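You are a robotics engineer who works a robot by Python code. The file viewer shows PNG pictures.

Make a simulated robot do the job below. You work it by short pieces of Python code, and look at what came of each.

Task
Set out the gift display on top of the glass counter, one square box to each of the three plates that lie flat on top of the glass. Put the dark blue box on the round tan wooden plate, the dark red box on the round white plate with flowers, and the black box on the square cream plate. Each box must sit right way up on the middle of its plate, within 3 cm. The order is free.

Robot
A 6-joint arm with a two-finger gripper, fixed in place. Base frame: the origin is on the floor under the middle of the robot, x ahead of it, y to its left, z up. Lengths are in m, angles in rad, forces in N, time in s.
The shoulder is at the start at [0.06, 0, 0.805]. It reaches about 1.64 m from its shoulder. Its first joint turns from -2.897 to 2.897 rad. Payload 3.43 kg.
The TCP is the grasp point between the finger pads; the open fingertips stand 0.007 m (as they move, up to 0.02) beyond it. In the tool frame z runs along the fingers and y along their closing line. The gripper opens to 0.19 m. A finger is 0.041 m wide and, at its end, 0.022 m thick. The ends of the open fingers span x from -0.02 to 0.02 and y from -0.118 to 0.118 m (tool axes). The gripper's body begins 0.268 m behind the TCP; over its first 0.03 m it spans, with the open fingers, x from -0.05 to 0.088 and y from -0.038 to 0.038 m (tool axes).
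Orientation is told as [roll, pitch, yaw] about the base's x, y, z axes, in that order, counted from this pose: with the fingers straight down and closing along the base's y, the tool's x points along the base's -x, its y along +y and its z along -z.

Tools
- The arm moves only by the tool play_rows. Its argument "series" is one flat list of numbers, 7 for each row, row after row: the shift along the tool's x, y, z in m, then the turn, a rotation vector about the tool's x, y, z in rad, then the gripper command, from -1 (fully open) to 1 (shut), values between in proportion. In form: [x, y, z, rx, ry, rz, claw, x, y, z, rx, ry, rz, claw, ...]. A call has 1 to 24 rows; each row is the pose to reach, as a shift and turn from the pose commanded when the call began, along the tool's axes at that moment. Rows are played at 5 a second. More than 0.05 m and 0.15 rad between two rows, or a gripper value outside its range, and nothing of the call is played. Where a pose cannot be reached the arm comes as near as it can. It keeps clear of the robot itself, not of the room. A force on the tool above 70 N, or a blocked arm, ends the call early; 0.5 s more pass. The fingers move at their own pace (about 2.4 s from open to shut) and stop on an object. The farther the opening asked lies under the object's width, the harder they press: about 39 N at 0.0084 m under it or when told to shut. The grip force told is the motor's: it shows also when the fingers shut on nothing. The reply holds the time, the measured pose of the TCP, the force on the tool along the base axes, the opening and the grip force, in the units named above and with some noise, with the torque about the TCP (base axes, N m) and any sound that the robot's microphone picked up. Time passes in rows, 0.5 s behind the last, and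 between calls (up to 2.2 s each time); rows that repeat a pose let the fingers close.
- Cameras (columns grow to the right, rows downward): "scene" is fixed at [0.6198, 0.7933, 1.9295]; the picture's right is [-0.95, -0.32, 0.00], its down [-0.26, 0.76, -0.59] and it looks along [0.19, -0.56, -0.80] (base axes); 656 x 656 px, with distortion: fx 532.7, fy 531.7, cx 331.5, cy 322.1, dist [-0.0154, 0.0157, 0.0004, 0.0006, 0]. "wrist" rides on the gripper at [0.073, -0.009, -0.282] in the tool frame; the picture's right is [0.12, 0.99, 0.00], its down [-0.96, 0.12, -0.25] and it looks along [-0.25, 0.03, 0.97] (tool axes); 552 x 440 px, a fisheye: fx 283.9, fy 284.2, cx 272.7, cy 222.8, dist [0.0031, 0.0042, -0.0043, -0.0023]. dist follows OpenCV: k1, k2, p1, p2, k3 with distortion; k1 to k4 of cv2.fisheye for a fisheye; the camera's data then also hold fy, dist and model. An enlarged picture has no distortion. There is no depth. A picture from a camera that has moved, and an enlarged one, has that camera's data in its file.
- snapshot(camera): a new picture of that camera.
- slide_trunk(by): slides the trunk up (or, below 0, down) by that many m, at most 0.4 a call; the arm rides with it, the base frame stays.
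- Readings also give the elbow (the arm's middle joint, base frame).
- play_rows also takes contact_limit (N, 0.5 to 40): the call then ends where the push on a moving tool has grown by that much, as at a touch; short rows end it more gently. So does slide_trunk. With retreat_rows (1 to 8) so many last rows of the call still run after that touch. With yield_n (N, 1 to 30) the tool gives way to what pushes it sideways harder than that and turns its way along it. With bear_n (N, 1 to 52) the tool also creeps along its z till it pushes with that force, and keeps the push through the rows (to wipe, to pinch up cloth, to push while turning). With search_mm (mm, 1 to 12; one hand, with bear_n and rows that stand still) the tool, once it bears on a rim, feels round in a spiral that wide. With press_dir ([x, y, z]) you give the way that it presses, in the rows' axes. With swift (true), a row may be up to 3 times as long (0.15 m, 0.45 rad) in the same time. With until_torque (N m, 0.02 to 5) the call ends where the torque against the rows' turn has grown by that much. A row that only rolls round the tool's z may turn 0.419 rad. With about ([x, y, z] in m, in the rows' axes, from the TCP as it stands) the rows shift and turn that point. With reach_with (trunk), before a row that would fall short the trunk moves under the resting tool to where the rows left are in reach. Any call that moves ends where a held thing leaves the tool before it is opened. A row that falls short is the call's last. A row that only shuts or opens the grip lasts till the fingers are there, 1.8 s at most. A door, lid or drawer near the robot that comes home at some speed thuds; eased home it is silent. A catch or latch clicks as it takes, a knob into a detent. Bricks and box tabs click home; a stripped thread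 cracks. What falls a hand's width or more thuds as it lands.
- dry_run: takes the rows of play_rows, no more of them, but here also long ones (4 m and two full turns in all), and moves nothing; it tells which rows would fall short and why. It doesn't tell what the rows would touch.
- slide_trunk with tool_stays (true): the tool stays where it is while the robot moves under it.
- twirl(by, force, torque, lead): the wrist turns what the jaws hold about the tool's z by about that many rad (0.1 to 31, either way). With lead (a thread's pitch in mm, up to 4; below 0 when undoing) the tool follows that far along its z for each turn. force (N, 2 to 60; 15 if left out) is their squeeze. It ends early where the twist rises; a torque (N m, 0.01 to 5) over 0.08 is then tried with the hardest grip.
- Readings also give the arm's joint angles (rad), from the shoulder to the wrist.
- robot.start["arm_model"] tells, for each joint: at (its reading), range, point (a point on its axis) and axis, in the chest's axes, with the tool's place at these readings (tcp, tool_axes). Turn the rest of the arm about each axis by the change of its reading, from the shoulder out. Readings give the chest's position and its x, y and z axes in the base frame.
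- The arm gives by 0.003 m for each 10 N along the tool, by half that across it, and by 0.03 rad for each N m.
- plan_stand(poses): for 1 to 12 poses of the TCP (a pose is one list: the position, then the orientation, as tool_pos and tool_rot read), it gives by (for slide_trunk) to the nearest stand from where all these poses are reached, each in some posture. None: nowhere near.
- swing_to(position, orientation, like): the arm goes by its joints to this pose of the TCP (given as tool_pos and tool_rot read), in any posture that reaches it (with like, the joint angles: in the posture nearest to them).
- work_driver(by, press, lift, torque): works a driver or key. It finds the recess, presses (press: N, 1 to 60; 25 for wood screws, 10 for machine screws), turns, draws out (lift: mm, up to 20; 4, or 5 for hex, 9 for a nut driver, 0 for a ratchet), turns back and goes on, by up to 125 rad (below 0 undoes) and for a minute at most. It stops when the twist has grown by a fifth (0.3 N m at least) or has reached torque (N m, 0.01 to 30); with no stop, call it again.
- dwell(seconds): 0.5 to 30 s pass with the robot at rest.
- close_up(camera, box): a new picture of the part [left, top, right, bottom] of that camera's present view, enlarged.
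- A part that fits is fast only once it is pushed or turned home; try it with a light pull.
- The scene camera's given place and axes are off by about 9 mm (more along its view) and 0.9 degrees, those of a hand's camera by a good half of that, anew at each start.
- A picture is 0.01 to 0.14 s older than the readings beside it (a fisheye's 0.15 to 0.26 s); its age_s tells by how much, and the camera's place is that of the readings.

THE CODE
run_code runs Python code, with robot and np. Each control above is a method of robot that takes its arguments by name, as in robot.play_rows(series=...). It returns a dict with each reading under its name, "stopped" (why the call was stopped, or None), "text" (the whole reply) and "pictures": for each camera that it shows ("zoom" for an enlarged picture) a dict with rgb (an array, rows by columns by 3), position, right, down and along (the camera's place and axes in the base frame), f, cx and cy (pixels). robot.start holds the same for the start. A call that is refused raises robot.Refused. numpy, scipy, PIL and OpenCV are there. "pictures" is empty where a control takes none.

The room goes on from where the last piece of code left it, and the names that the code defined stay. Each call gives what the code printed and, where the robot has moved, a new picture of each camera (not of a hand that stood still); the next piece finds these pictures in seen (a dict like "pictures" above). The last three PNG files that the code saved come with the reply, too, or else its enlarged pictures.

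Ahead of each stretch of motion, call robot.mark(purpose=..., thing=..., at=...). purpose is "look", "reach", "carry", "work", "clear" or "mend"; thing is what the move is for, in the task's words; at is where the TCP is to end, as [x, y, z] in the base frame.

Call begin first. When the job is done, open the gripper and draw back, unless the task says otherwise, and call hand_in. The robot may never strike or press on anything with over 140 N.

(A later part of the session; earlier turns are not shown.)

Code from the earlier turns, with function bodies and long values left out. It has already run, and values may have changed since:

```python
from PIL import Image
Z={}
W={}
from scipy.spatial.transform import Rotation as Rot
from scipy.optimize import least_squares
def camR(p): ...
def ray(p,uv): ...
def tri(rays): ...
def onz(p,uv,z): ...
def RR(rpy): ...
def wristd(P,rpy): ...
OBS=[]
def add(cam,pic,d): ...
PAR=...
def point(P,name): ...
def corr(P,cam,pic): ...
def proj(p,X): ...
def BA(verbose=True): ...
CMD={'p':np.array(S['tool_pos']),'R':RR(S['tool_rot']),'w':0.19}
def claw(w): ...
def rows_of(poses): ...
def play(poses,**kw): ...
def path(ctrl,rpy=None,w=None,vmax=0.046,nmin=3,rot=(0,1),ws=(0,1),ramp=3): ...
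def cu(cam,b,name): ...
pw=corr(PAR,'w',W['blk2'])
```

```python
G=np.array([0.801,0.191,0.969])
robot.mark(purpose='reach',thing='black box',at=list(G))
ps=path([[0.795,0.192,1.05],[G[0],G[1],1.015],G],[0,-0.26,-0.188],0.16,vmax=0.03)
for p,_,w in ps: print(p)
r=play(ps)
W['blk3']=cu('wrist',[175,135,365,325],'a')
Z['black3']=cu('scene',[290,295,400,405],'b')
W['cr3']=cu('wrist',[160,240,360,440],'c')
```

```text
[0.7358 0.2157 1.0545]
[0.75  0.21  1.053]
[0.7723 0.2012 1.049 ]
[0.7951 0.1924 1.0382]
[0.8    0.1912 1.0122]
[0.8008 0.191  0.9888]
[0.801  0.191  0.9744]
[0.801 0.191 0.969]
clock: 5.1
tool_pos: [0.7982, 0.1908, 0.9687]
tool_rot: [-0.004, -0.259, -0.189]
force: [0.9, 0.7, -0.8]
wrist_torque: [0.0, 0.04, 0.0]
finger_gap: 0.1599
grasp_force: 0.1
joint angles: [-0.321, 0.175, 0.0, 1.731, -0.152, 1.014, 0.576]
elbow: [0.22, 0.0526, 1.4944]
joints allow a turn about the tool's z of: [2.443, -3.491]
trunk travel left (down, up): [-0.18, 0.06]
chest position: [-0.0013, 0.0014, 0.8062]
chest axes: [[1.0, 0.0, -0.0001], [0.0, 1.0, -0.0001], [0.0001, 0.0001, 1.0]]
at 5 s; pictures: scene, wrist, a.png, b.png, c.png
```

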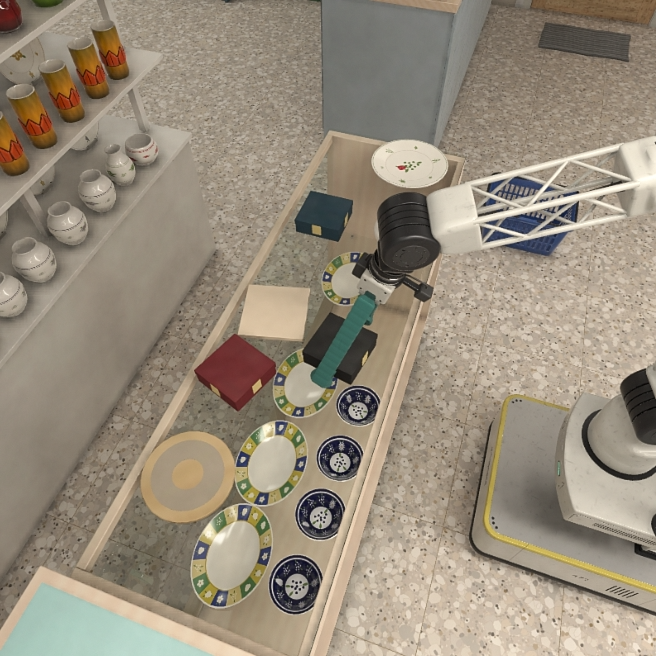

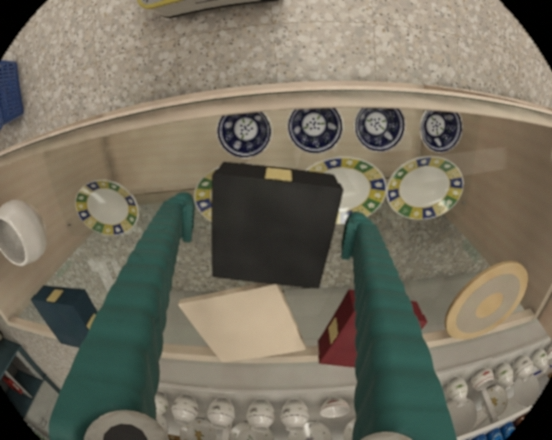

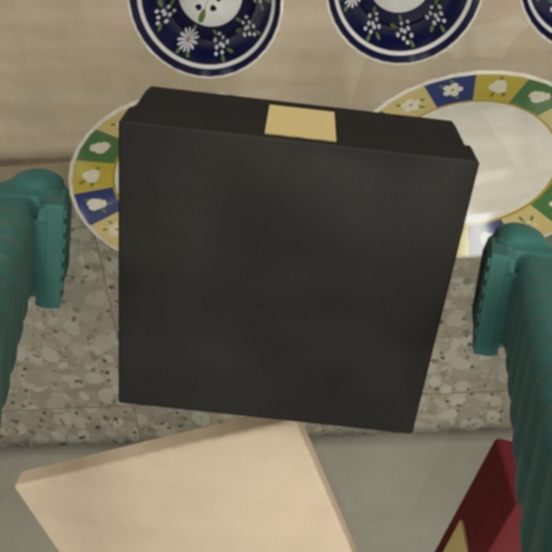

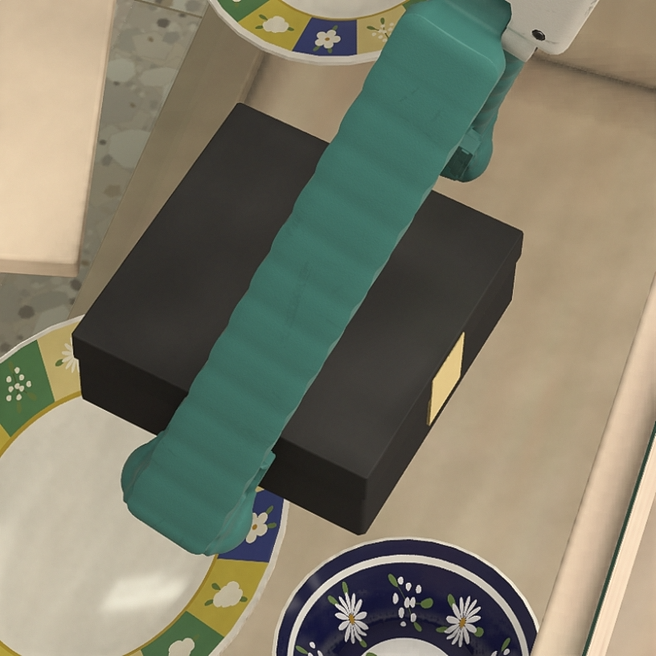

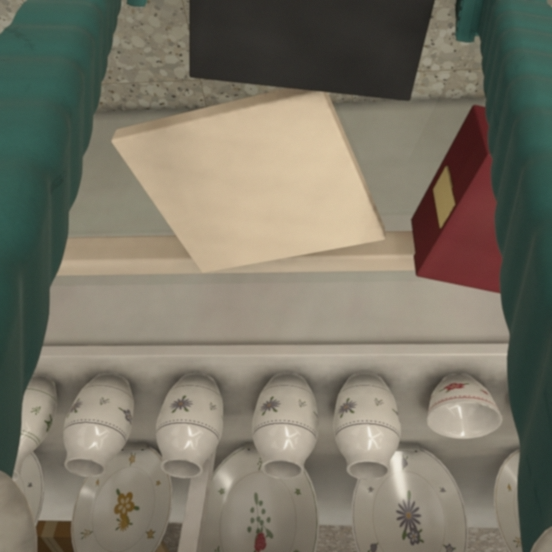

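```python
OBS[:]=[o for o in OBS if not(o[0]=='s' and o[2].startswith('bk2'))]
PAR['bk3']=PAR['bk2'].copy()
add('s',Z['black3'],{'bk3.A':(239,102),'bk3.B':(523,231),'bk3.C':(366,478),'bk3.D':(72,336),'bk3.Db':(82,397),'bk3.Cb':(362,536),'bk3.Bb':(513,296)})
add('w',W['blk3'],{'bk3.A':(119,402),'bk3.D':(413,433),'bk3.B':(119,122),'bk3.C':(479,162),'bk3.Bb':(149,87),'bk3.Cb':(454,121)})
add('w',W['cr3'],{'cr.A':(203,273),'cr.B':(111,141),'cr.D':(383,240),'red.A':(416,276),'red.Bb':(475,105)})
BA()
b=PAR['bk3']; d=np.r_[b[:2],0.969]-np.array(r['tool_pos']); print('box in hand frame',Rot.from_euler('z',-b[2]).apply(d))
```

```text
ds [ 0.0015  0.0004 -0.0122 -0.0084 -0.0051 -0.0047] +- [0.0036 0.0038 0.0054 0.0027 0.0026 0.0028]
dw [ 0.     -0.0003  0.0046  0.0053 -0.004   0.0035] +- [0.0032 0.0029 0.004  0.0022 0.0017 0.0024]
g [0.9368] +- [0.0046]
dim [0.1206 0.1183 0.0429] +- [0.0006 0.0006 0.0005]
blk [ 0.7466  0.2126 -0.1822] +- [0.0028 0.0035 0.0044]
red [ 0.9988  0.3176 -0.3423] +- [0.0034 0.0037 0.0042]
blu [ 0.9819 -0.1969 -0.0009] +- [0.0032 0.004  0.0054]
cr [0.9886 0.1317 0.2508 0.1485 0.9467] +- [0.0032 0.0036 0.0043 0.0008 0.0045]
tan [0.9953 0.549  0.9453] +- [0.0038 0.0041 0.0051]
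rose [ 0.8423 -0.4804  0.942 ] +- [0.0031 0.0068 0.0057]
f1 [ 0.8249 -0.5802  0.9478] +- [0.0035 0.0098 0.0079]
f2 [ 0.8241 -0.4196  0.9443] +- [0.003  0.0065 0.0057]
f3 [ 0.7526 -0.4601  0.9457] +- [0.0028 0.0069 0.006 ]
f4 [ 0.8957 -0.4577  0.9463] +- [0.0033 0.0065 0.0055]
cup [ 0.7929 -0.2014  0.9915] +- [0.0028 0.0053 0.0055]
bk2 [ 0.8025  0.1899 -0.1849] +- [0.003  0.0035 0.0051]
bk3 [ 0.8088  0.1878 -0.1837] +- [0.0028 0.0034 0.0036]
rms 0.7104267303186156 [('w', 'cr.D', np.float64(2.4)), ('w', 'cr.D', np.float64(1.9)), ('w', 'blk.C', np.float64(1.9)), ('w', 'red.B', np.float64(1.5)), ('w', 'blu.Cb', np.float64(1.5))]
box in hand frame [ 0.0109 -0.0011  0.0003]
at 5 s; pictures: none, as the robot has not moved
```

```python
G=np.array([0.808,0.190,0.962])
robot.mark(purpose='reach',thing='black box',at=list(G))
ps=path([G],[0,-0.26,-0.184],0.128,nmin=3)
ps+=[(ps[-1][0],ps[-1][1],0.112)]
r=play(ps)
_=cu('wrist',[175,135,365,325],'a'); _=cu('scene',[290,295,400,405],'b')
```

```text
clock: 6.8
tool_pos: [0.8077, 0.1899, 0.9619]
tool_rot: [-0.004, -0.257, -0.189]
force: [0.1, 0.7, 0.9]
wrist_torque: [-0.02, -0.01, 0.01]
finger_gap: 0.1204
grasp_force: 26.9
joint angles: [-0.316, 0.187, 0.0, 1.728, -0.15, 1.007, 0.571]
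elbow: [0.2293, 0.0551, 1.4902]
joints allow a turn about the tool's z of: [2.443, -3.491]
trunk travel left (down, up): [-0.18, 0.06]
chest position: [-0.0014, 0.0014, 0.8063]
chest axes: [[1.0, 0.0, 0.0], [0.0, 1.0, -0.0001], [0.0, 0.0001, 1.0]]
at 7 s; pictures: scene, wrist, a.png, b.png
```

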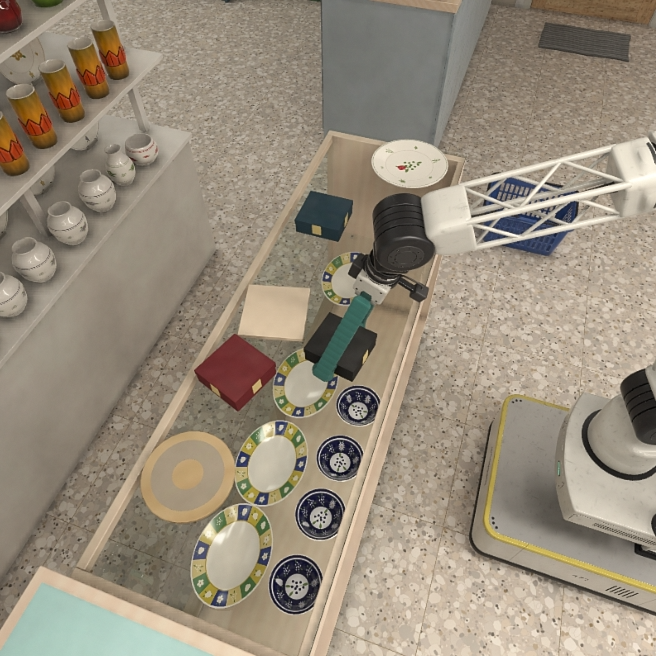

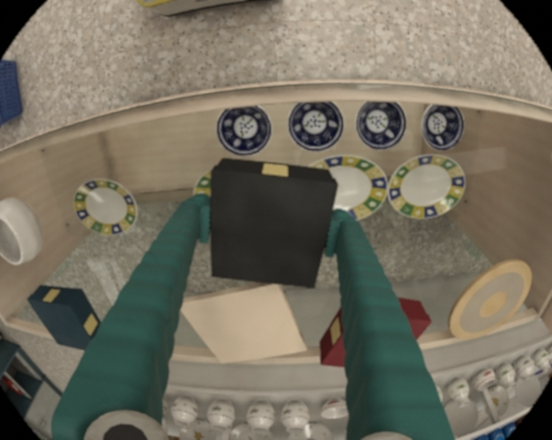

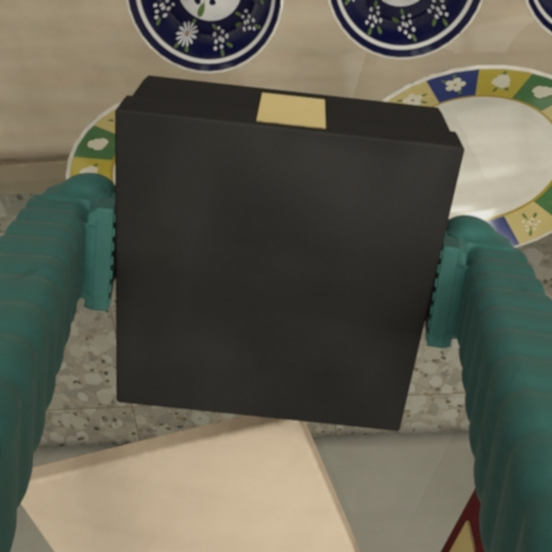

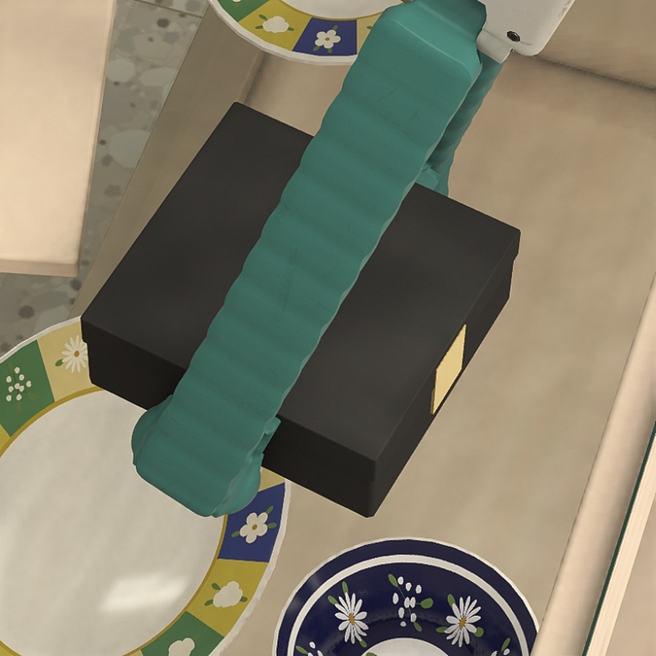

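```python
pw=corr(PAR,'w',cu('wrist',[175,135,365,325],'a')); psn=corr(PAR,'s',cu('scene',[290,295,400,405],'b'))
us=dict(A=(234,101),B=(520,229),C=(375,461),D=(81,319),Bb=(510,296),Cb=(371,519)); uw=dict(A=(117,401),B=(116,109),C=(463,149),D=(400,431),Bb=(146,76),Cb=(440,108))
X={k:tri([ray(psn,us[k]),ray(pw,uw[k])]) for k in us}
for k in X: print(k,X[k][0],np.round(X[k][1],4))
for a,b in ['AB','BC','CD','DA']: print(a,b,np.linalg.norm(X[a][0]-X[b][0]))
_=cu('wrist',[185,185,245,245],'a');_=cu('wrist',[300,200,360,260],'b')
```

```text
A [0.8592 0.1163 0.9773] [0.0004 0.0004]
B [0.7394 0.139  0.9792] [0.0006 0.0006]
C [0.7602 0.2499 0.9786] [0.0002 0.0002]
D [0.8784 0.2286 0.9794] [0.0003 0.0003]
Bb [0.7402 0.1403 0.9367] [0.0002 0.0002]
Cb [0.7605 0.2487 0.9353] [0.0004 0.0004]
A B 0.12190931867456561
B C 0.11282750745459617
C D 0.12006538138296144
D A 0.1140119577626779
at 7 s; pictures: a.png, b.png
```

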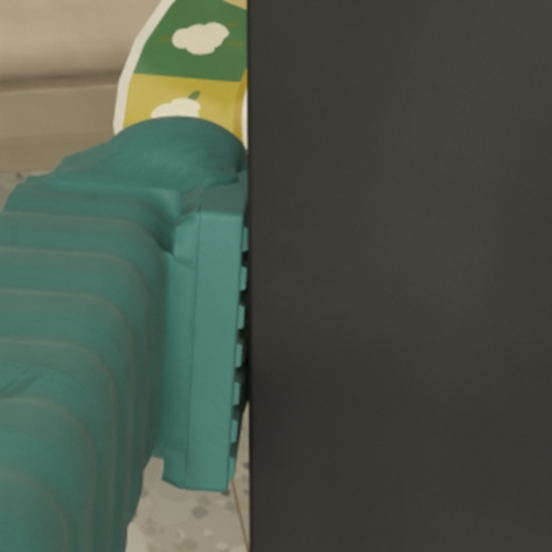

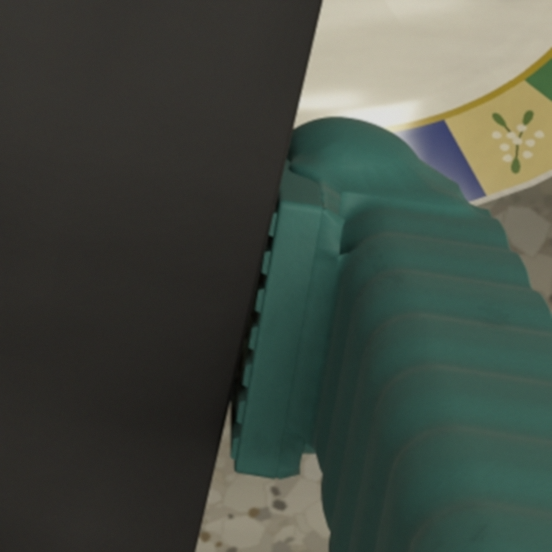

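```python
T=np.array([0.987,0.137,0.972])
robot.mark(purpose='carry',thing='black box',at=list(T))
ps=path([[0.812,0.189,1.03],[T[0]-0.004,T[1],1.035],[T[0],T[1],0.982]],[0,-0.26,0.251],0.115,vmax=0.035,ws=(0,0.01))
print(len(ps),robot.dry_run(series=rows_of(ps))['text'])
r=play(ps)
W['p1']=cu('wrist',[175,135,365,325],'a'); Z['p1']=cu('scene',[220,255,330,365],'b')
```

```text
10 every row is in reach
clock: 9.3
tool_pos: [0.9841, 0.1368, 0.9824]
tool_rot: [-0.003, -0.258, 0.256]
force: [-0.1, 0.0, -0.7]
wrist_torque: [0.01, 0.0, 0.02]
finger_gap: 0.1206
grasp_force: 21.5
joint angles: [-0.133, 0.398, 0.0, 1.374, 0.033, 1.114, -0.131]
elbow: [0.3753, 0.0427, 1.437]
joints allow a turn about the tool's z of: [3.142, -2.793]
trunk travel left (down, up): [-0.18, 0.06]
chest position: [-0.0013, 0.0014, 0.8062]
chest axes: [[1.0, 0.0, -0.0001], [0.0, 1.0, -0.0001], [0.0001, 0.0001, 1.0]]
at 9 s; pictures: scene, wrist, a.png, b.png
```

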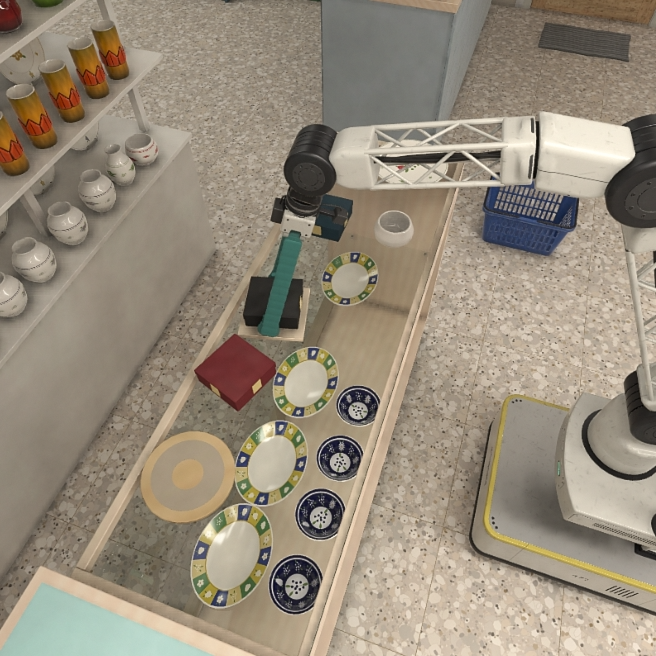

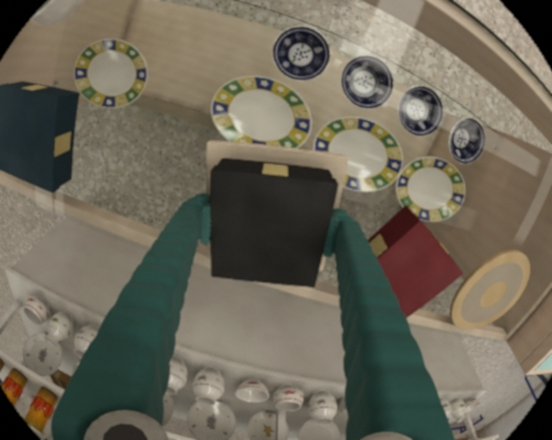

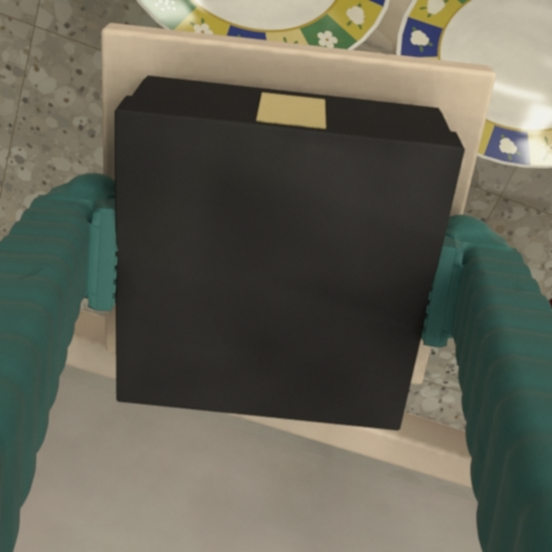

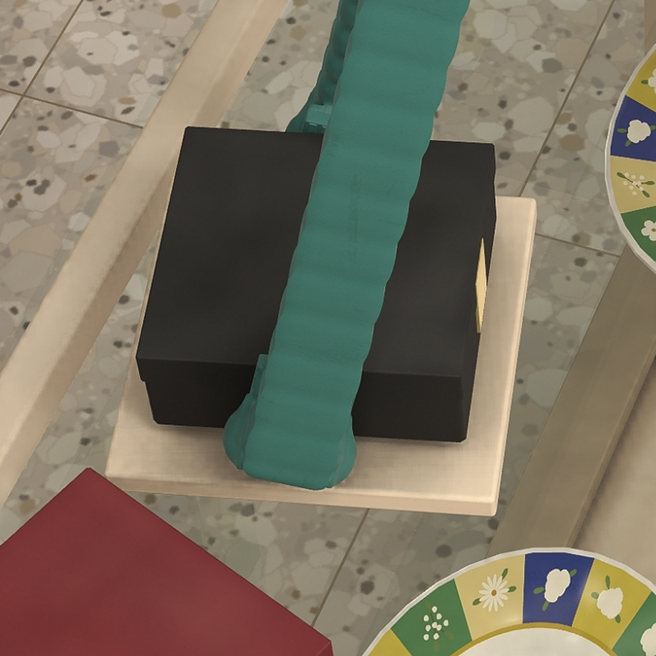

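```python
def lower(z,xy=None,lim=4,step=0.004):
    p0=CMD['p'].copy(); p1=np.r_[p0[:2] if xy is None else xy,z]; n=int(np.ceil(abs(p0[2]-z)/step))
    return play([(p0+(p1-p0)*(i+1)/n,CMD['R'],CMD['w']) for i in range(n)],contact_limit=lim)
r=lower(0.970)
_=cu('scene',[220,255,330,365],'b')
```

```text
clock: 10.7
tool_pos: [0.9856, 0.1369, 0.9746]
tool_rot: [-0.005, -0.258, 0.254]
force: [0.6, 0.1, 0.0]
wrist_torque: [-0.03, -0.02, -0.02]
finger_gap: 0.1206
grasp_force: 21.5
joint angles: [-0.134, 0.401, 0.0, 1.382, 0.031, 1.101, -0.129]
elbow: [0.379, 0.0414, 1.4384]
joints allow a turn about the tool's z of: [3.142, -2.793]
trunk travel left (down, up): [-0.181, 0.059]
chest position: [-0.0014, 0.0014, 0.8062]
chest axes: [[1.0, 0.0, 0.0], [0.0, 1.0, -0.0001], [0.0, 0.0001, 1.0]]
stopped in row 4: the force on the tool changed by as much as was asked; the commanded pose now lies on the row's line, as far along as the tool got
at 11 s; pictures: scene, wrist, b.png
```

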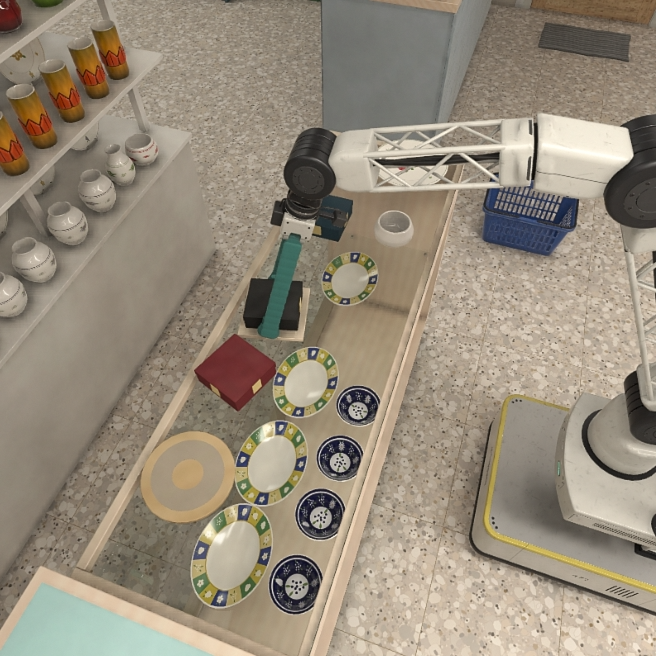

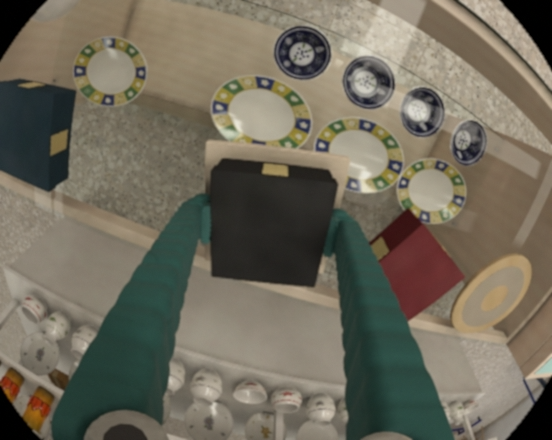

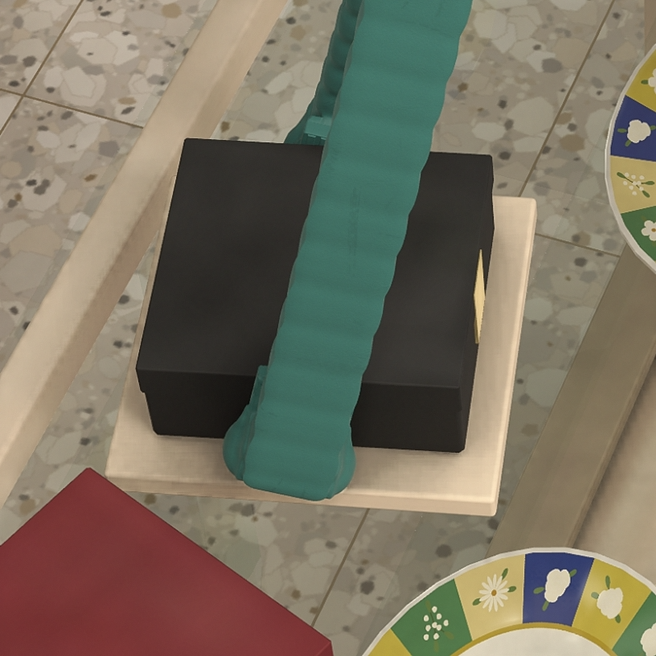

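```python
CMD.update(p=np.array([0.987,0.137,0.9746]),R=RR([0,-0.26,0.251]))
robot.mark(purpose='clear',thing='black box',at=[0.987,0.137,0.975])
r=play([(CMD['p'],CMD['R'],0.15)])
robot.mark(purpose='reach',thing='dark red box',at=[0.998,0.322,0.966])
ps=path([[0.982,0.136,1.05],[0.984,0.17,1.075],[0.993,0.32,1.07],[0.996,0.322,1.02]],[0,-0.33,-0.342],0.15,vmax=0.04,rot=(0.2,0.9))
for p,_,w in ps: print(p)
d=robot.dry_run(series=rows_of(ps))['text']; print(d)
if r['finger_gap']>0.14 and 'every row' in d:
    r=play(ps)
    W['red4']=cu('wrist',[185,115,365,295],'a'); Z['r4']=cu('scene',[180,265,330,415],'b')
```

```text
clock: 11.7
tool_pos: [0.9863, 0.1357, 0.9753]
tool_rot: [-0.005, -0.258, 0.254]
force: [0.1, -0.7, 0.0]
mean force: [-0.31, 0.1, 0.31]
wrist_torque: [-0.01, 0.05, -0.02]
finger_gap: 0.1495
grasp_force: 0.0
joint angles: [-0.133, 0.401, 0.0, 1.382, 0.031, 1.101, -0.129]
elbow: [0.3773, 0.0443, 1.4413]
joints allow a turn about the tool's z of: [3.142, -2.793]
trunk travel left (down, up): [-0.181, 0.059]
chest position: [-0.0013, 0.0014, 0.8062]
chest axes: [[1.0, 0.0, -0.0001], [0.0, 1.0, -0.0001], [0.0001, 0.0001, 1.0]]
[0.9864 0.1369 0.9838]
[0.985  0.1375 1.0063]
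[0.9832 0.1421 1.0416]
[0.9839 0.1674 1.0684]
[0.9862 0.2067 1.0727]
[0.9886 0.2463 1.0725]
[0.9912 0.2853 1.0661]
[0.9939 0.3132 1.0472]
[0.9955 0.3212 1.0279]
[0.996 0.322 1.02 ]
every row is in reach
clock: 14.2
tool_pos: [0.995, 0.3206, 1.0199]
tool_rot: [-0.001, -0.333, -0.342]
force: [-0.3, -0.4, -0.1]
wrist_torque: [-0.07, 0.0, 0.01]
finger_gap: 0.1495
grasp_force: 0.1
joint angles: [-0.426, 0.487, 0.0, 1.166, -0.243, 1.255, 0.817]
elbow: [0.399, 0.1543, 1.4065]
joints allow a turn about the tool's z of: [2.094, -3.84]
trunk travel left (down, up): [-0.181, 0.059]
chest position: [-0.0013, 0.0015, 0.8063]
chest axes: [[1.0, 0.0, -0.0001], [0.0, 1.0, -0.0003], [0.0001, 0.0003, 1.0]]
at 14 s; pictures: scene, wrist, a.png, b.png
```

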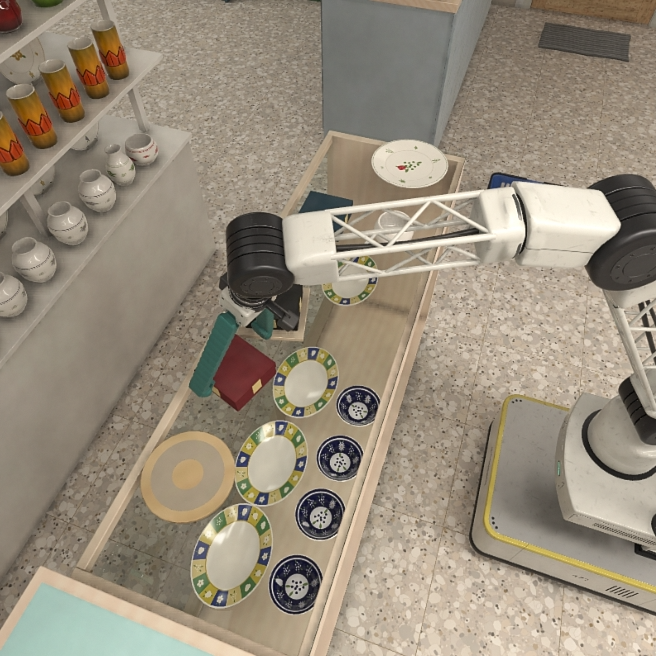

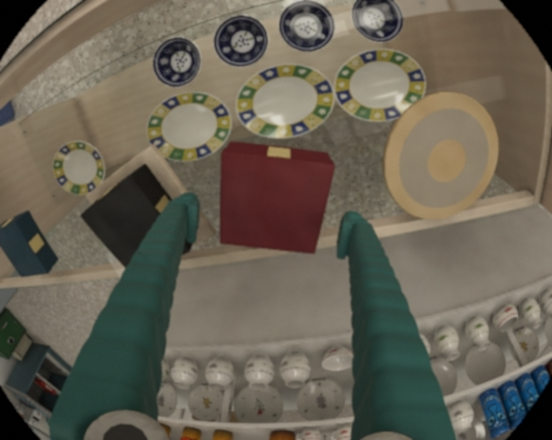

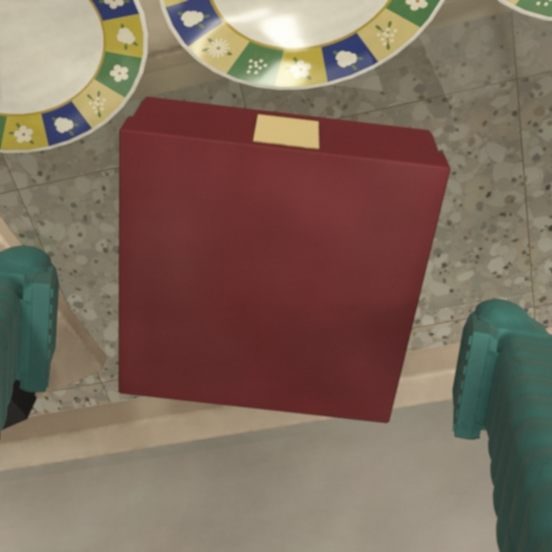

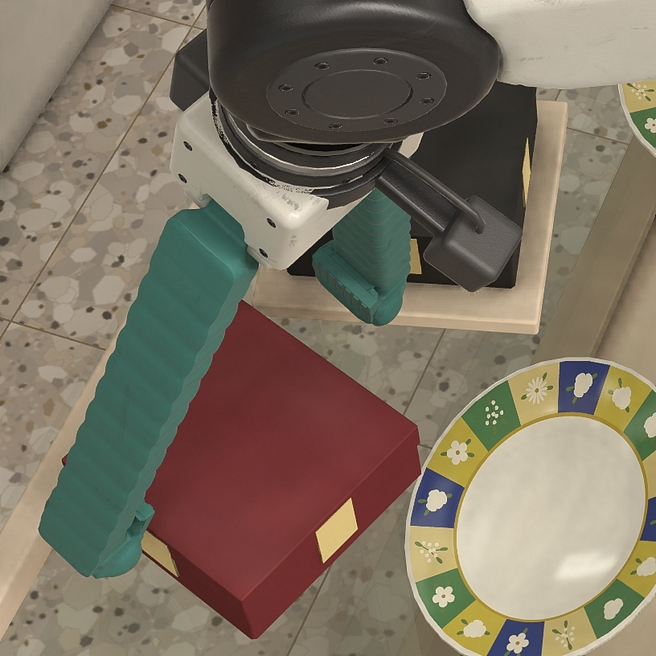

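```python
add('w',W['red4'],{'red.A':(119,392),'red.D':(389,423),'red.B':(120,129),'red.C':(449,169),'red.Bb':(145,97),'red.Cb':(431,131)})
BA()
b=PAR['red']; print('box in hand frame',Rot.from_euler('z',-b[2]).apply(np.r_[b[:2],0.969]-np.array(r['tool_pos'])))
W['t4']=cu('wrist',[375,85,515,225],'a'); W['k4']=cu('wrist',[70,135,210,275],'b')
pz=corr(PAR,'s',Z['white'])
def circ(pic,uvs,z):
    Q=np.array([onz(pic,u,z)[:2] for u in uvs]); s=least_squares(lambda c:np.linalg.norm(Q-c[:2],axis=1)-c[2],[*Q.mean(0),0.1]); return s.x,np.abs(s.fun).max()
outer=[(99,308),(303,175),(552,335),(350,461),(157,409),(490,420),(160,206),(480,222)]
inner=[(183,322),(464,338),(315,241),(335,419)]
for z in (0.942,0.95,0.955,0.96): print(z,circ(pz,outer,z),circ(pz,inner,z))
```

```text
ds [ 0.0013  0.0012 -0.0099 -0.0073 -0.0043 -0.005 ] +- [0.0036 0.0034 0.0049 0.0026 0.0025 0.0022]
dw [ 0.0006  0.0004  0.0032  0.0061 -0.0042  0.0036] +- [0.003  0.0028 0.0035 0.002  0.0017 0.0018]
g [0.9393] +- [0.0035]
dim [0.1201 0.1178 0.0428] +- [0.0003 0.0004 0.0004]
blk [ 0.7458  0.2132 -0.1822] +- [0.0026 0.0032 0.0041]
red [ 0.9969  0.3178 -0.342 ] +- [0.0027 0.0033 0.0031]
blu [ 0.9802 -0.1951 -0.0008] +- [0.0023 0.0034 0.005 ]
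cr [0.9868 0.1326 0.2509 0.1479 0.9492] +- [0.0026 0.0033 0.0039 0.0006 0.0035]
tan [0.9933 0.5483 0.9481] +- [0.0032 0.0037 0.0039]
rose [ 0.8413 -0.4789  0.9439] +- [0.0027 0.0066 0.0054]
f1 [ 0.824  -0.5785  0.9498] +- [0.003  0.0096 0.0076]
f2 [ 0.8232 -0.4182  0.9461] +- [0.0026 0.0062 0.0054]
f3 [ 0.7519 -0.4588  0.9475] +- [0.0025 0.0068 0.0057]
f4 [ 0.8946 -0.456   0.9483] +- [0.0028 0.0061 0.0051]
cup [ 0.7921 -0.2001  0.9934] +- [0.0025 0.0051 0.0051]
bk2 [ 0.8014  0.1906 -0.185 ] +- [0.0027 0.0033 0.0049]
bk3 [ 0.8078  0.1884 -0.1837] +- [0.0026 0.0032 0.0032]
rms 0.7232637634097226 [('w', 'cr.D', np.float64(2.3)), ('w', 'blk.C', np.float64(2.2)), ('w', 'cr.D', np.float64(1.9)), ('w', 'blu.Cb', np.float64(1.5)), ('w', 'red.B', np.float64(1.4))]
box in hand frame [ 0.0027 -0.002  -0.0509]
0.942 (array([ 0.8277, -0.5138,  0.1131]), np.float64(0.0019682923483666653)) (array([ 0.8239, -0.5014,  0.0696]), np.float64(6.35118610126939e-05))
0.95 (array([ 0.826 , -0.5033,  0.1122]), np.float64(0.0019524624266528123)) (array([ 0.8223, -0.491 ,  0.069 ]), np.float64(6.300106912973669e-05))
0.955 (array([ 0.825 , -0.4967,  0.1116]), np.float64(0.0019425687252509066)) (array([ 0.8212, -0.4844,  0.0687]), np.float64(6.268182424319646e-05))
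0.96 (array([ 0.8239, -0.4901,  0.1111]), np.float64(0.0019326750237588647)) (array([ 0.8202, -0.4779,  0.0683]), np.float64(6.23625792832011e-05))
at 14 s; pictures: a.png, b.png
```

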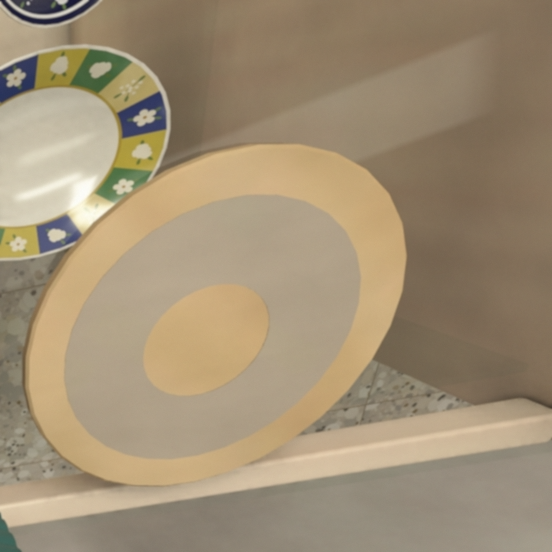

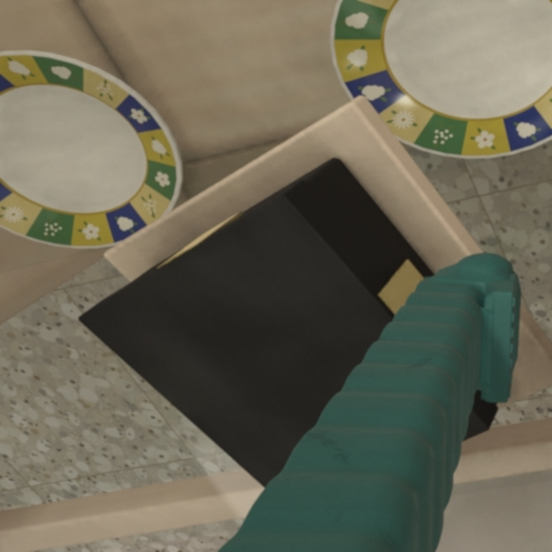

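```python
add('w',W['t4'],{'tan':(205,340)})
G=np.array([0.998,0.3215,0.965])
ps=path([G],None,0.146,vmax=0.02)
ps+=[(ps[-1][0],ps[-1][1],0.115)]
r=play(ps)
_=cu('wrist',[175,135,365,325],'a'); _=cu('scene',[180,315,290,425],'b')
```

```text
clock: 16.7
tool_pos: [0.9979, 0.3207, 0.9661]
tool_rot: [-0.004, -0.332, -0.341]
force: [-1.0, -0.6, 1.7]
wrist_torque: [0.03, 0.01, -0.04]
finger_gap: 0.1238
grasp_force: 31.3
joint angles: [-0.424, 0.494, 0.0, 1.264, -0.251, 1.155, 0.841]
elbow: [0.4052, 0.153, 1.4082]
joints allow a turn about the tool's z of: [2.094, -3.84]
trunk travel left (down, up): [-0.181, 0.059]
chest position: [-0.0014, 0.0015, 0.8063]
chest axes: [[1.0, 0.0, -0.0001], [0.0, 1.0, -0.0002], [0.0001, 0.0002, 1.0]]
at 17 s; pictures: scene, wrist, a.png, b.png
```

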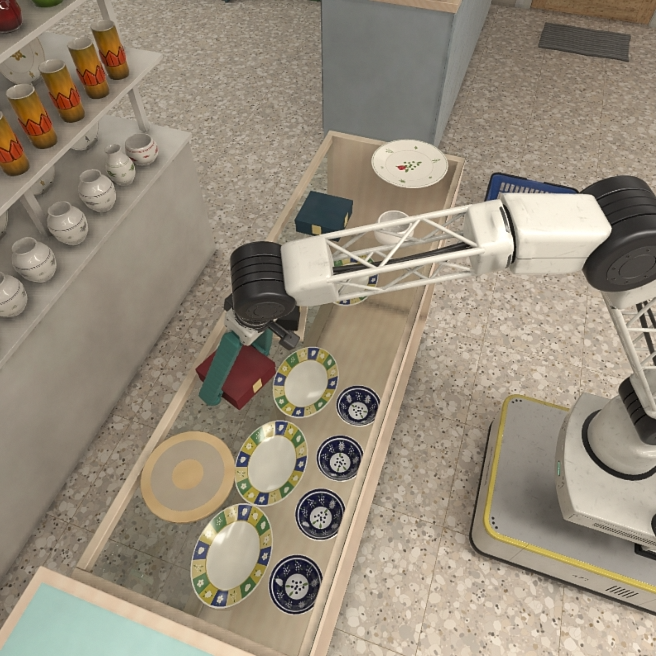

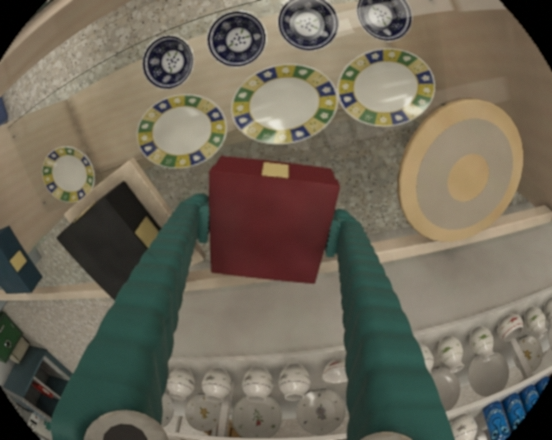

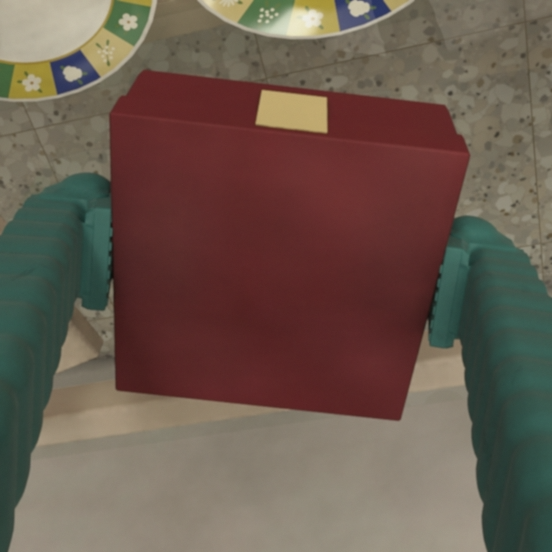

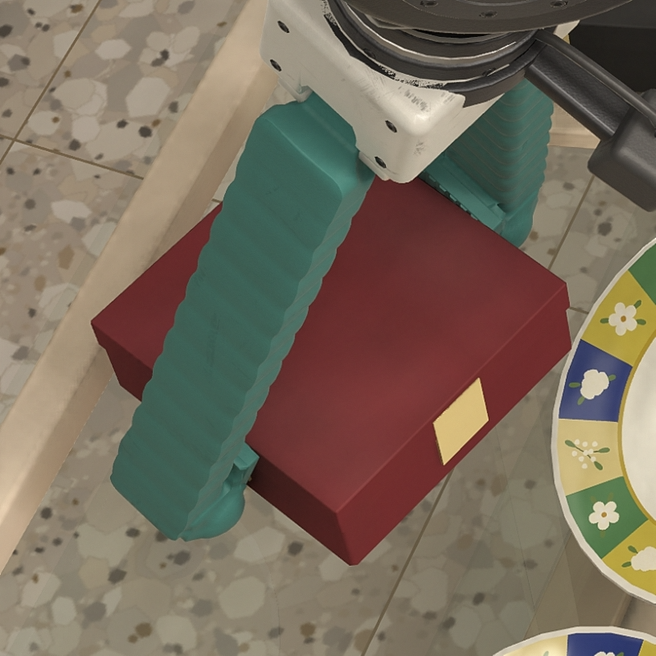

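```python
T=np.array([0.824,-0.495,0.974])
robot.mark(purpose='carry',thing='dark red box',at=list(T))
ps=path([[0.994,0.321,1.055],[0.97,0.23,1.075],[0.84,-0.41,1.08],[T[0],T[1],1.06],[T[0],T[1],0.992]],[0,-0.33,0.0],0.118,vmax=0.048,ws=(0,0.001),rot=(0.1,0.9))
print(len(ps),[np.round(p,3).tolist() for p,_,_ in ps])
d=robot.dry_run(series=rows_of(ps))['text']; print(d)
if 'every row' in d:
    r=play(ps)
    W['p2']=cu('wrist',[160,100,390,330],'a'); Z['p2']=cu('scene',[355,105,465,215],'b')
```

```text
23 [[0.997, 0.321, 0.976], [0.996, 0.319, 1.003], [0.991, 0.306, 1.043], [0.98, 0.268, 1.066], [0.97, 0.222, 1.07], [0.96, 0.176, 1.073], [0.95, 0.13, 1.074], [0.94, 0.083, 1.075], [0.931, 0.037, 1.076], [0.921, -0.01, 1.077], [0.912, -0.056, 1.077], [0.902, -0.102, 1.078], [0.893, -0.149, 1.078], [0.884, -0.195, 1.078], [0.874, -0.242, 1.078], [0.865, -0.288, 1.078], [0.856, -0.334, 1.077], [0.846, -0.381, 1.076], [0.837, -0.427, 1.073], [0.828, -0.471, 1.061], [0.825, -0.491, 1.026], [0.824, -0.495, 1.001], [0.824, -0.495, 0.992]]
every row is in reach
clock: 21.7
tool_pos: [0.8232, -0.4959, 0.9925]
tool_rot: [0.0, -0.332, -0.001]
force: [-0.4, -0.4, -1.1]
wrist_torque: [0.0, 0.01, -0.02]
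finger_gap: 0.1246
grasp_force: 25.1
joint angles: [0.668, 0.353, 0.0, 1.443, 0.227, 1.093, -0.745]
elbow: [0.2883, -0.1792, 1.4553]
joints allow a turn about the tool's z of: [3.665, -2.269]
trunk travel left (down, up): [-0.181, 0.059]
chest position: [-0.0013, 0.0012, 0.8063]
chest axes: [[1.0, 0.0, -0.0001], [0.0, 1.0, 0.0002], [0.0001, -0.0002, 1.0]]
at 22 s; pictures: scene, wrist, a.png, b.png
```

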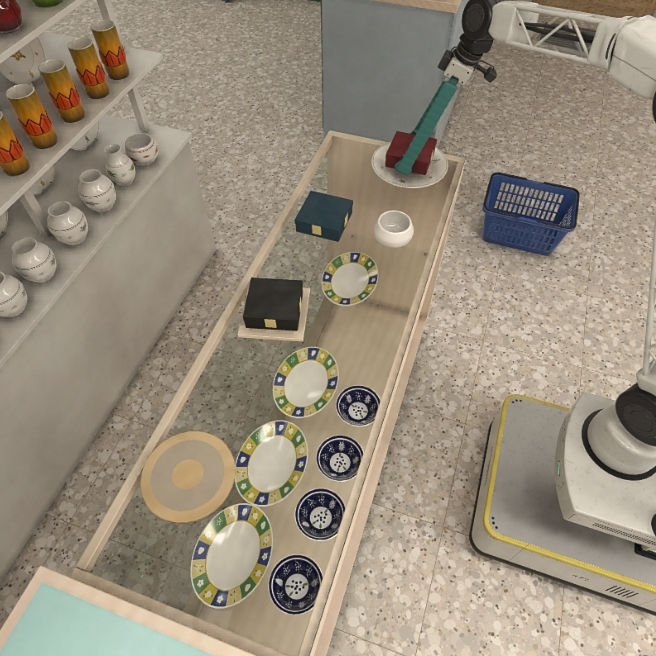

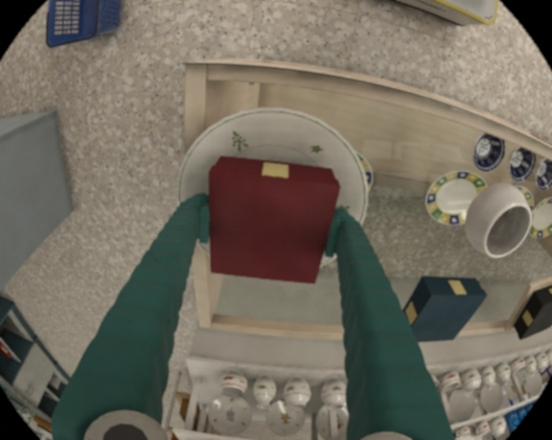

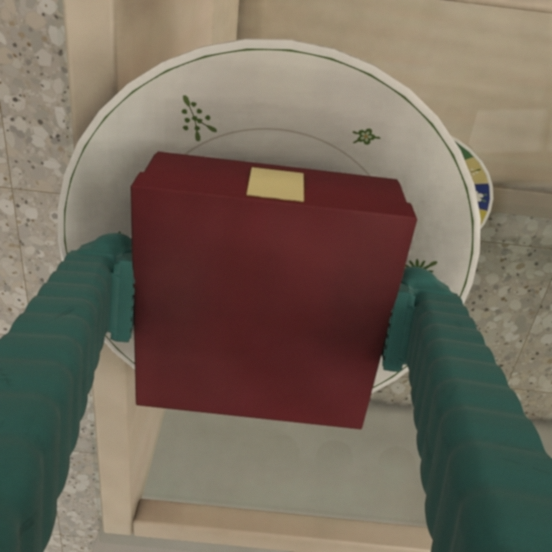

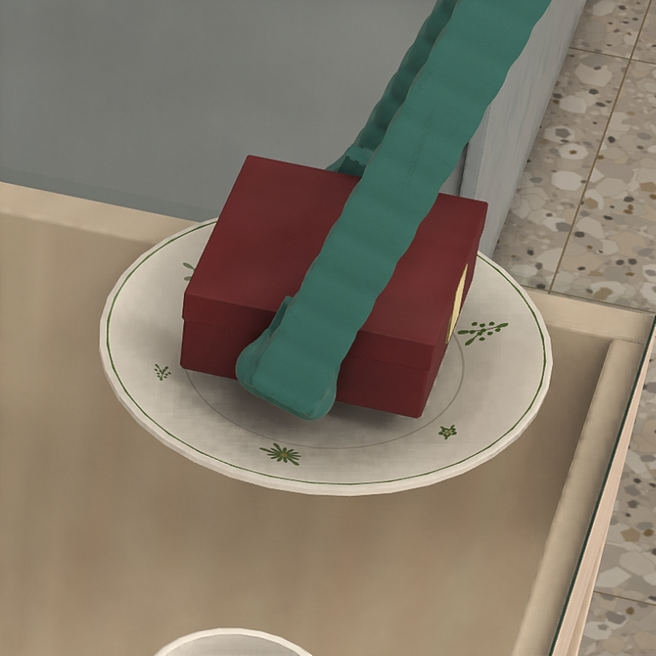

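```python
PAR['f5']=np.array([0.745,-0.52,0.948])
add('s',Z['white'],{'f5':(483,302)}); add('w',W['p2'],{'f3':(366,136),'f5':(196,118)})
BA(False); print(PAR['f3'],PAR['f5'],PAR['g'],PAR['tan'],PAR['blu'])
pw=corr(PAR,'w',W['p2']); pz=corr(PAR,'s',Z['white']); p2=corr(PAR,'s',Z['p2'])
rim=[(58,225),(78,145),(150,70),(265,39),(380,72),(456,143),(481,225),(468,295),(378,390),(120,356)]
for z in (0.95,0.955,0.96): print(z,circ(pw,rim,z),circ(pz,outer,z))
us=dict(A=(248,155),B=(487,203),C=(433,345),D=(183,293)); uw=dict(A=(136,404),B=(131,187),C=(416,219),D=(363,429))
X=np.array([tri([ray(p2,us[k]),ray(pw,uw[k])])[0] for k in us]); print(X,X.mean(0))
```

```text
[ 0.7524 -0.4612  0.9464] [ 0.7534 -0.5435  0.9455] [0.9393] [0.9937 0.5467 0.9474] [ 0.9806 -0.196  -0.0014]
0.95 (array([ 0.8258, -0.5015,  0.1125]), np.float64(0.0007619550077113124)) (array([ 0.8265, -0.5043,  0.1122]), np.float64(0.0020088509173563085))
0.955 (array([ 0.8229, -0.5016,  0.1105]), np.float64(0.0007485135332193776)) (array([ 0.8254, -0.4976,  0.1116]), np.float64(0.001998656597447551))
0.96 (array([ 0.8201, -0.5016,  0.1085]), np.float64(0.0007350720589081594)) (array([ 0.8244, -0.491 ,  0.1111]), np.float64(0.0019884622779362954))
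[[ 0.8852 -0.5604  1.0062]
 [ 0.7653 -0.5607  1.0058]
 [ 0.7651 -0.4435  1.0065]
 [ 0.8855 -0.4426  1.007 ]] [ 0.8253 -0.5018  1.0064]
at 22 s; pictures: none, as the robot has not moved
```

```python
r=lower(0.967,step=0.005)
_=cu('scene',[355,105,465,215],'b'); Z['blue2']=cu('scene',[270,160,380,270],'a'); Z['cr_done']=cu('scene',[220,260,330,370],'c')
```

```text
clock: 23.2
tool_pos: [0.8215, -0.4958, 0.9819]
tool_rot: [-0.003, -0.331, -0.005]
force: [-0.3, 0.1, 1.1]
wrist_torque: [-0.01, 0.0, -0.02]
finger_gap: 0.1246
grasp_force: 25.0
joint angles: [0.667, 0.354, 0.0, 1.463, 0.227, 1.072, -0.747]
elbow: [0.2888, -0.1772, 1.4523]
joints allow a turn about the tool's z of: [3.665, -2.269]
trunk travel left (down, up): [-0.181, 0.059]
chest position: [-0.0014, 0.0012, 0.8062]
chest axes: [[1.0, 0.0, 0.0], [0.0, 1.0, 0.0001], [0.0, -0.0001, 1.0]]
stopped in row 5: the force on the tool changed by as much as was asked; the commanded pose now lies on the row's line, as far along as the tool got
at 23 s; pictures: scene, wrist, b.png, a.png, c.png
```

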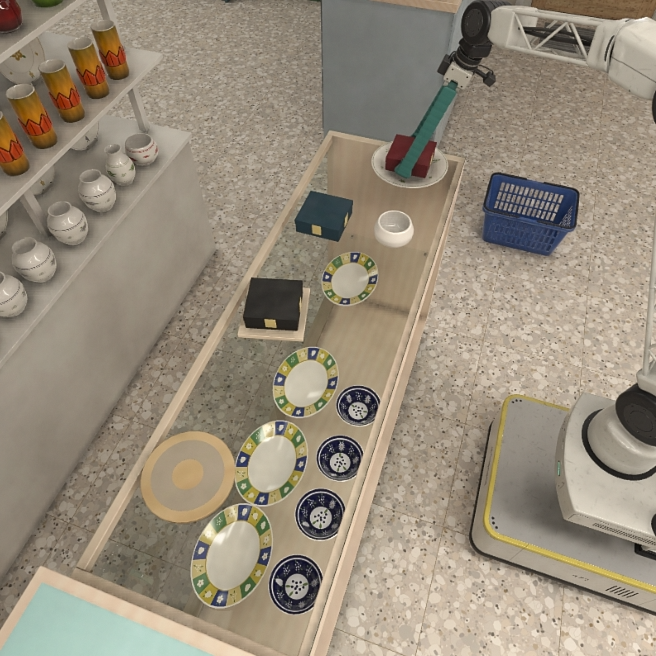

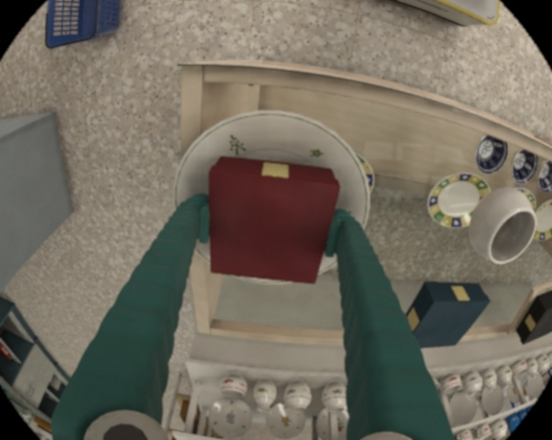

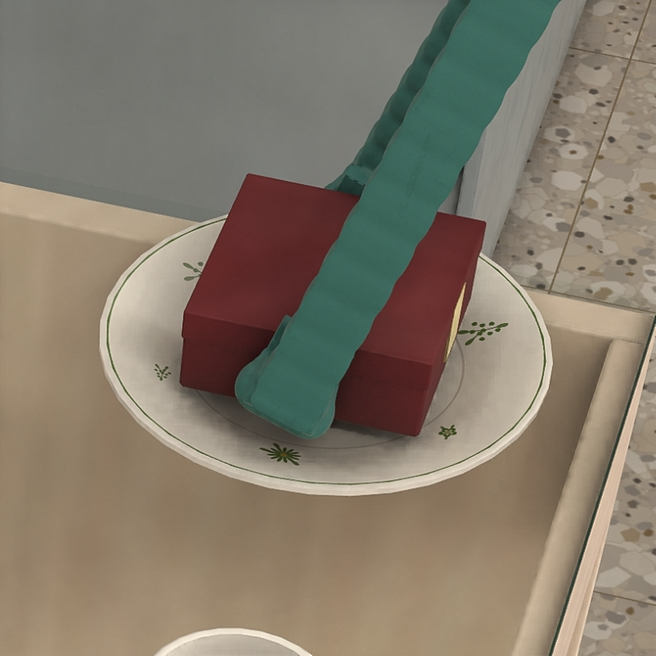

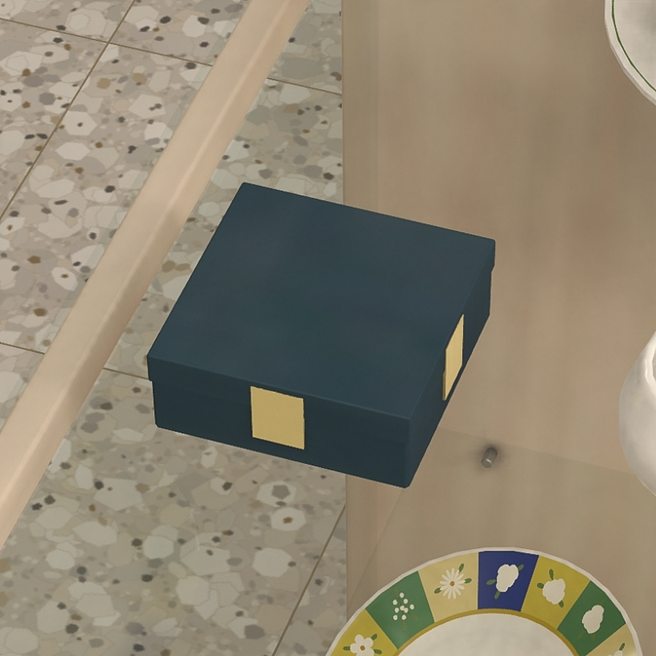

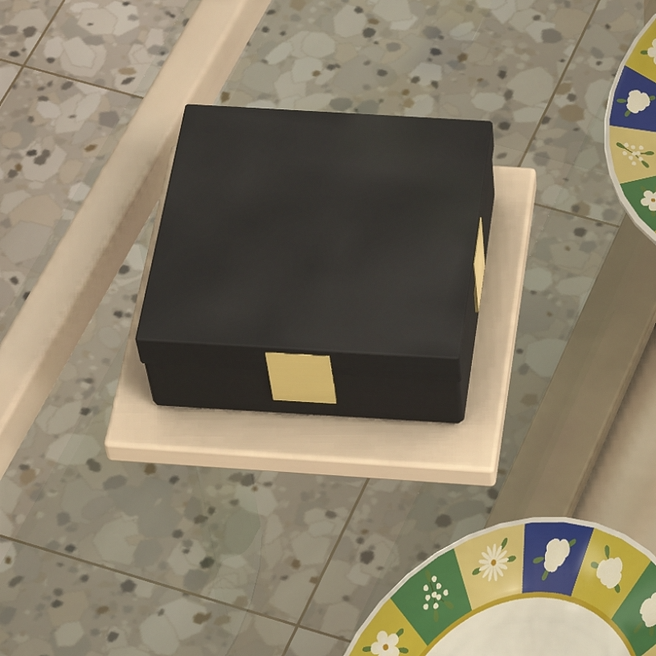

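```python
pc=corr(PAR,'s',Z['cr_done'])
Q=np.array([onz(pc,u,0.9935) for u in [(185,104),(493,121),(459,359),(136,340)]]); print(Q,Q.mean(0),PAR['cr'],np.linalg.norm(Q-np.roll(Q,-1,0),axis=1))
pc=corr(PAR,'s',Z['black3'])
Q=np.array([onz(pc,u,0.982) for u in [(239,102),(523,231),(366,478),(72,336)]]); print(np.linalg.norm(Q-np.roll(Q,-1,0),axis=1))
Q=np.array([onz(pc,u,0.982) for u in [(234,101),(520,229),(375,461),(81,319)]]); print(np.linalg.norm(Q-np.roll(Q,-1,0),axis=1))
```

```text
[[1.061  0.0895 0.9935]
 [0.9438 0.0584 0.9935]
 [0.9146 0.1702 0.9935]
 [1.0309 0.201  0.9935]] [0.9876 0.1298 0.9935] [0.9873 0.1316 0.2505 0.1478 0.9492] [0.1213 0.1155 0.1203 0.1155]
[0.1197 0.1201 0.1192 0.1206]
[0.1202 0.1128 0.1197 0.1123]
at 23 s; pictures: none, as the robot has not moved
```

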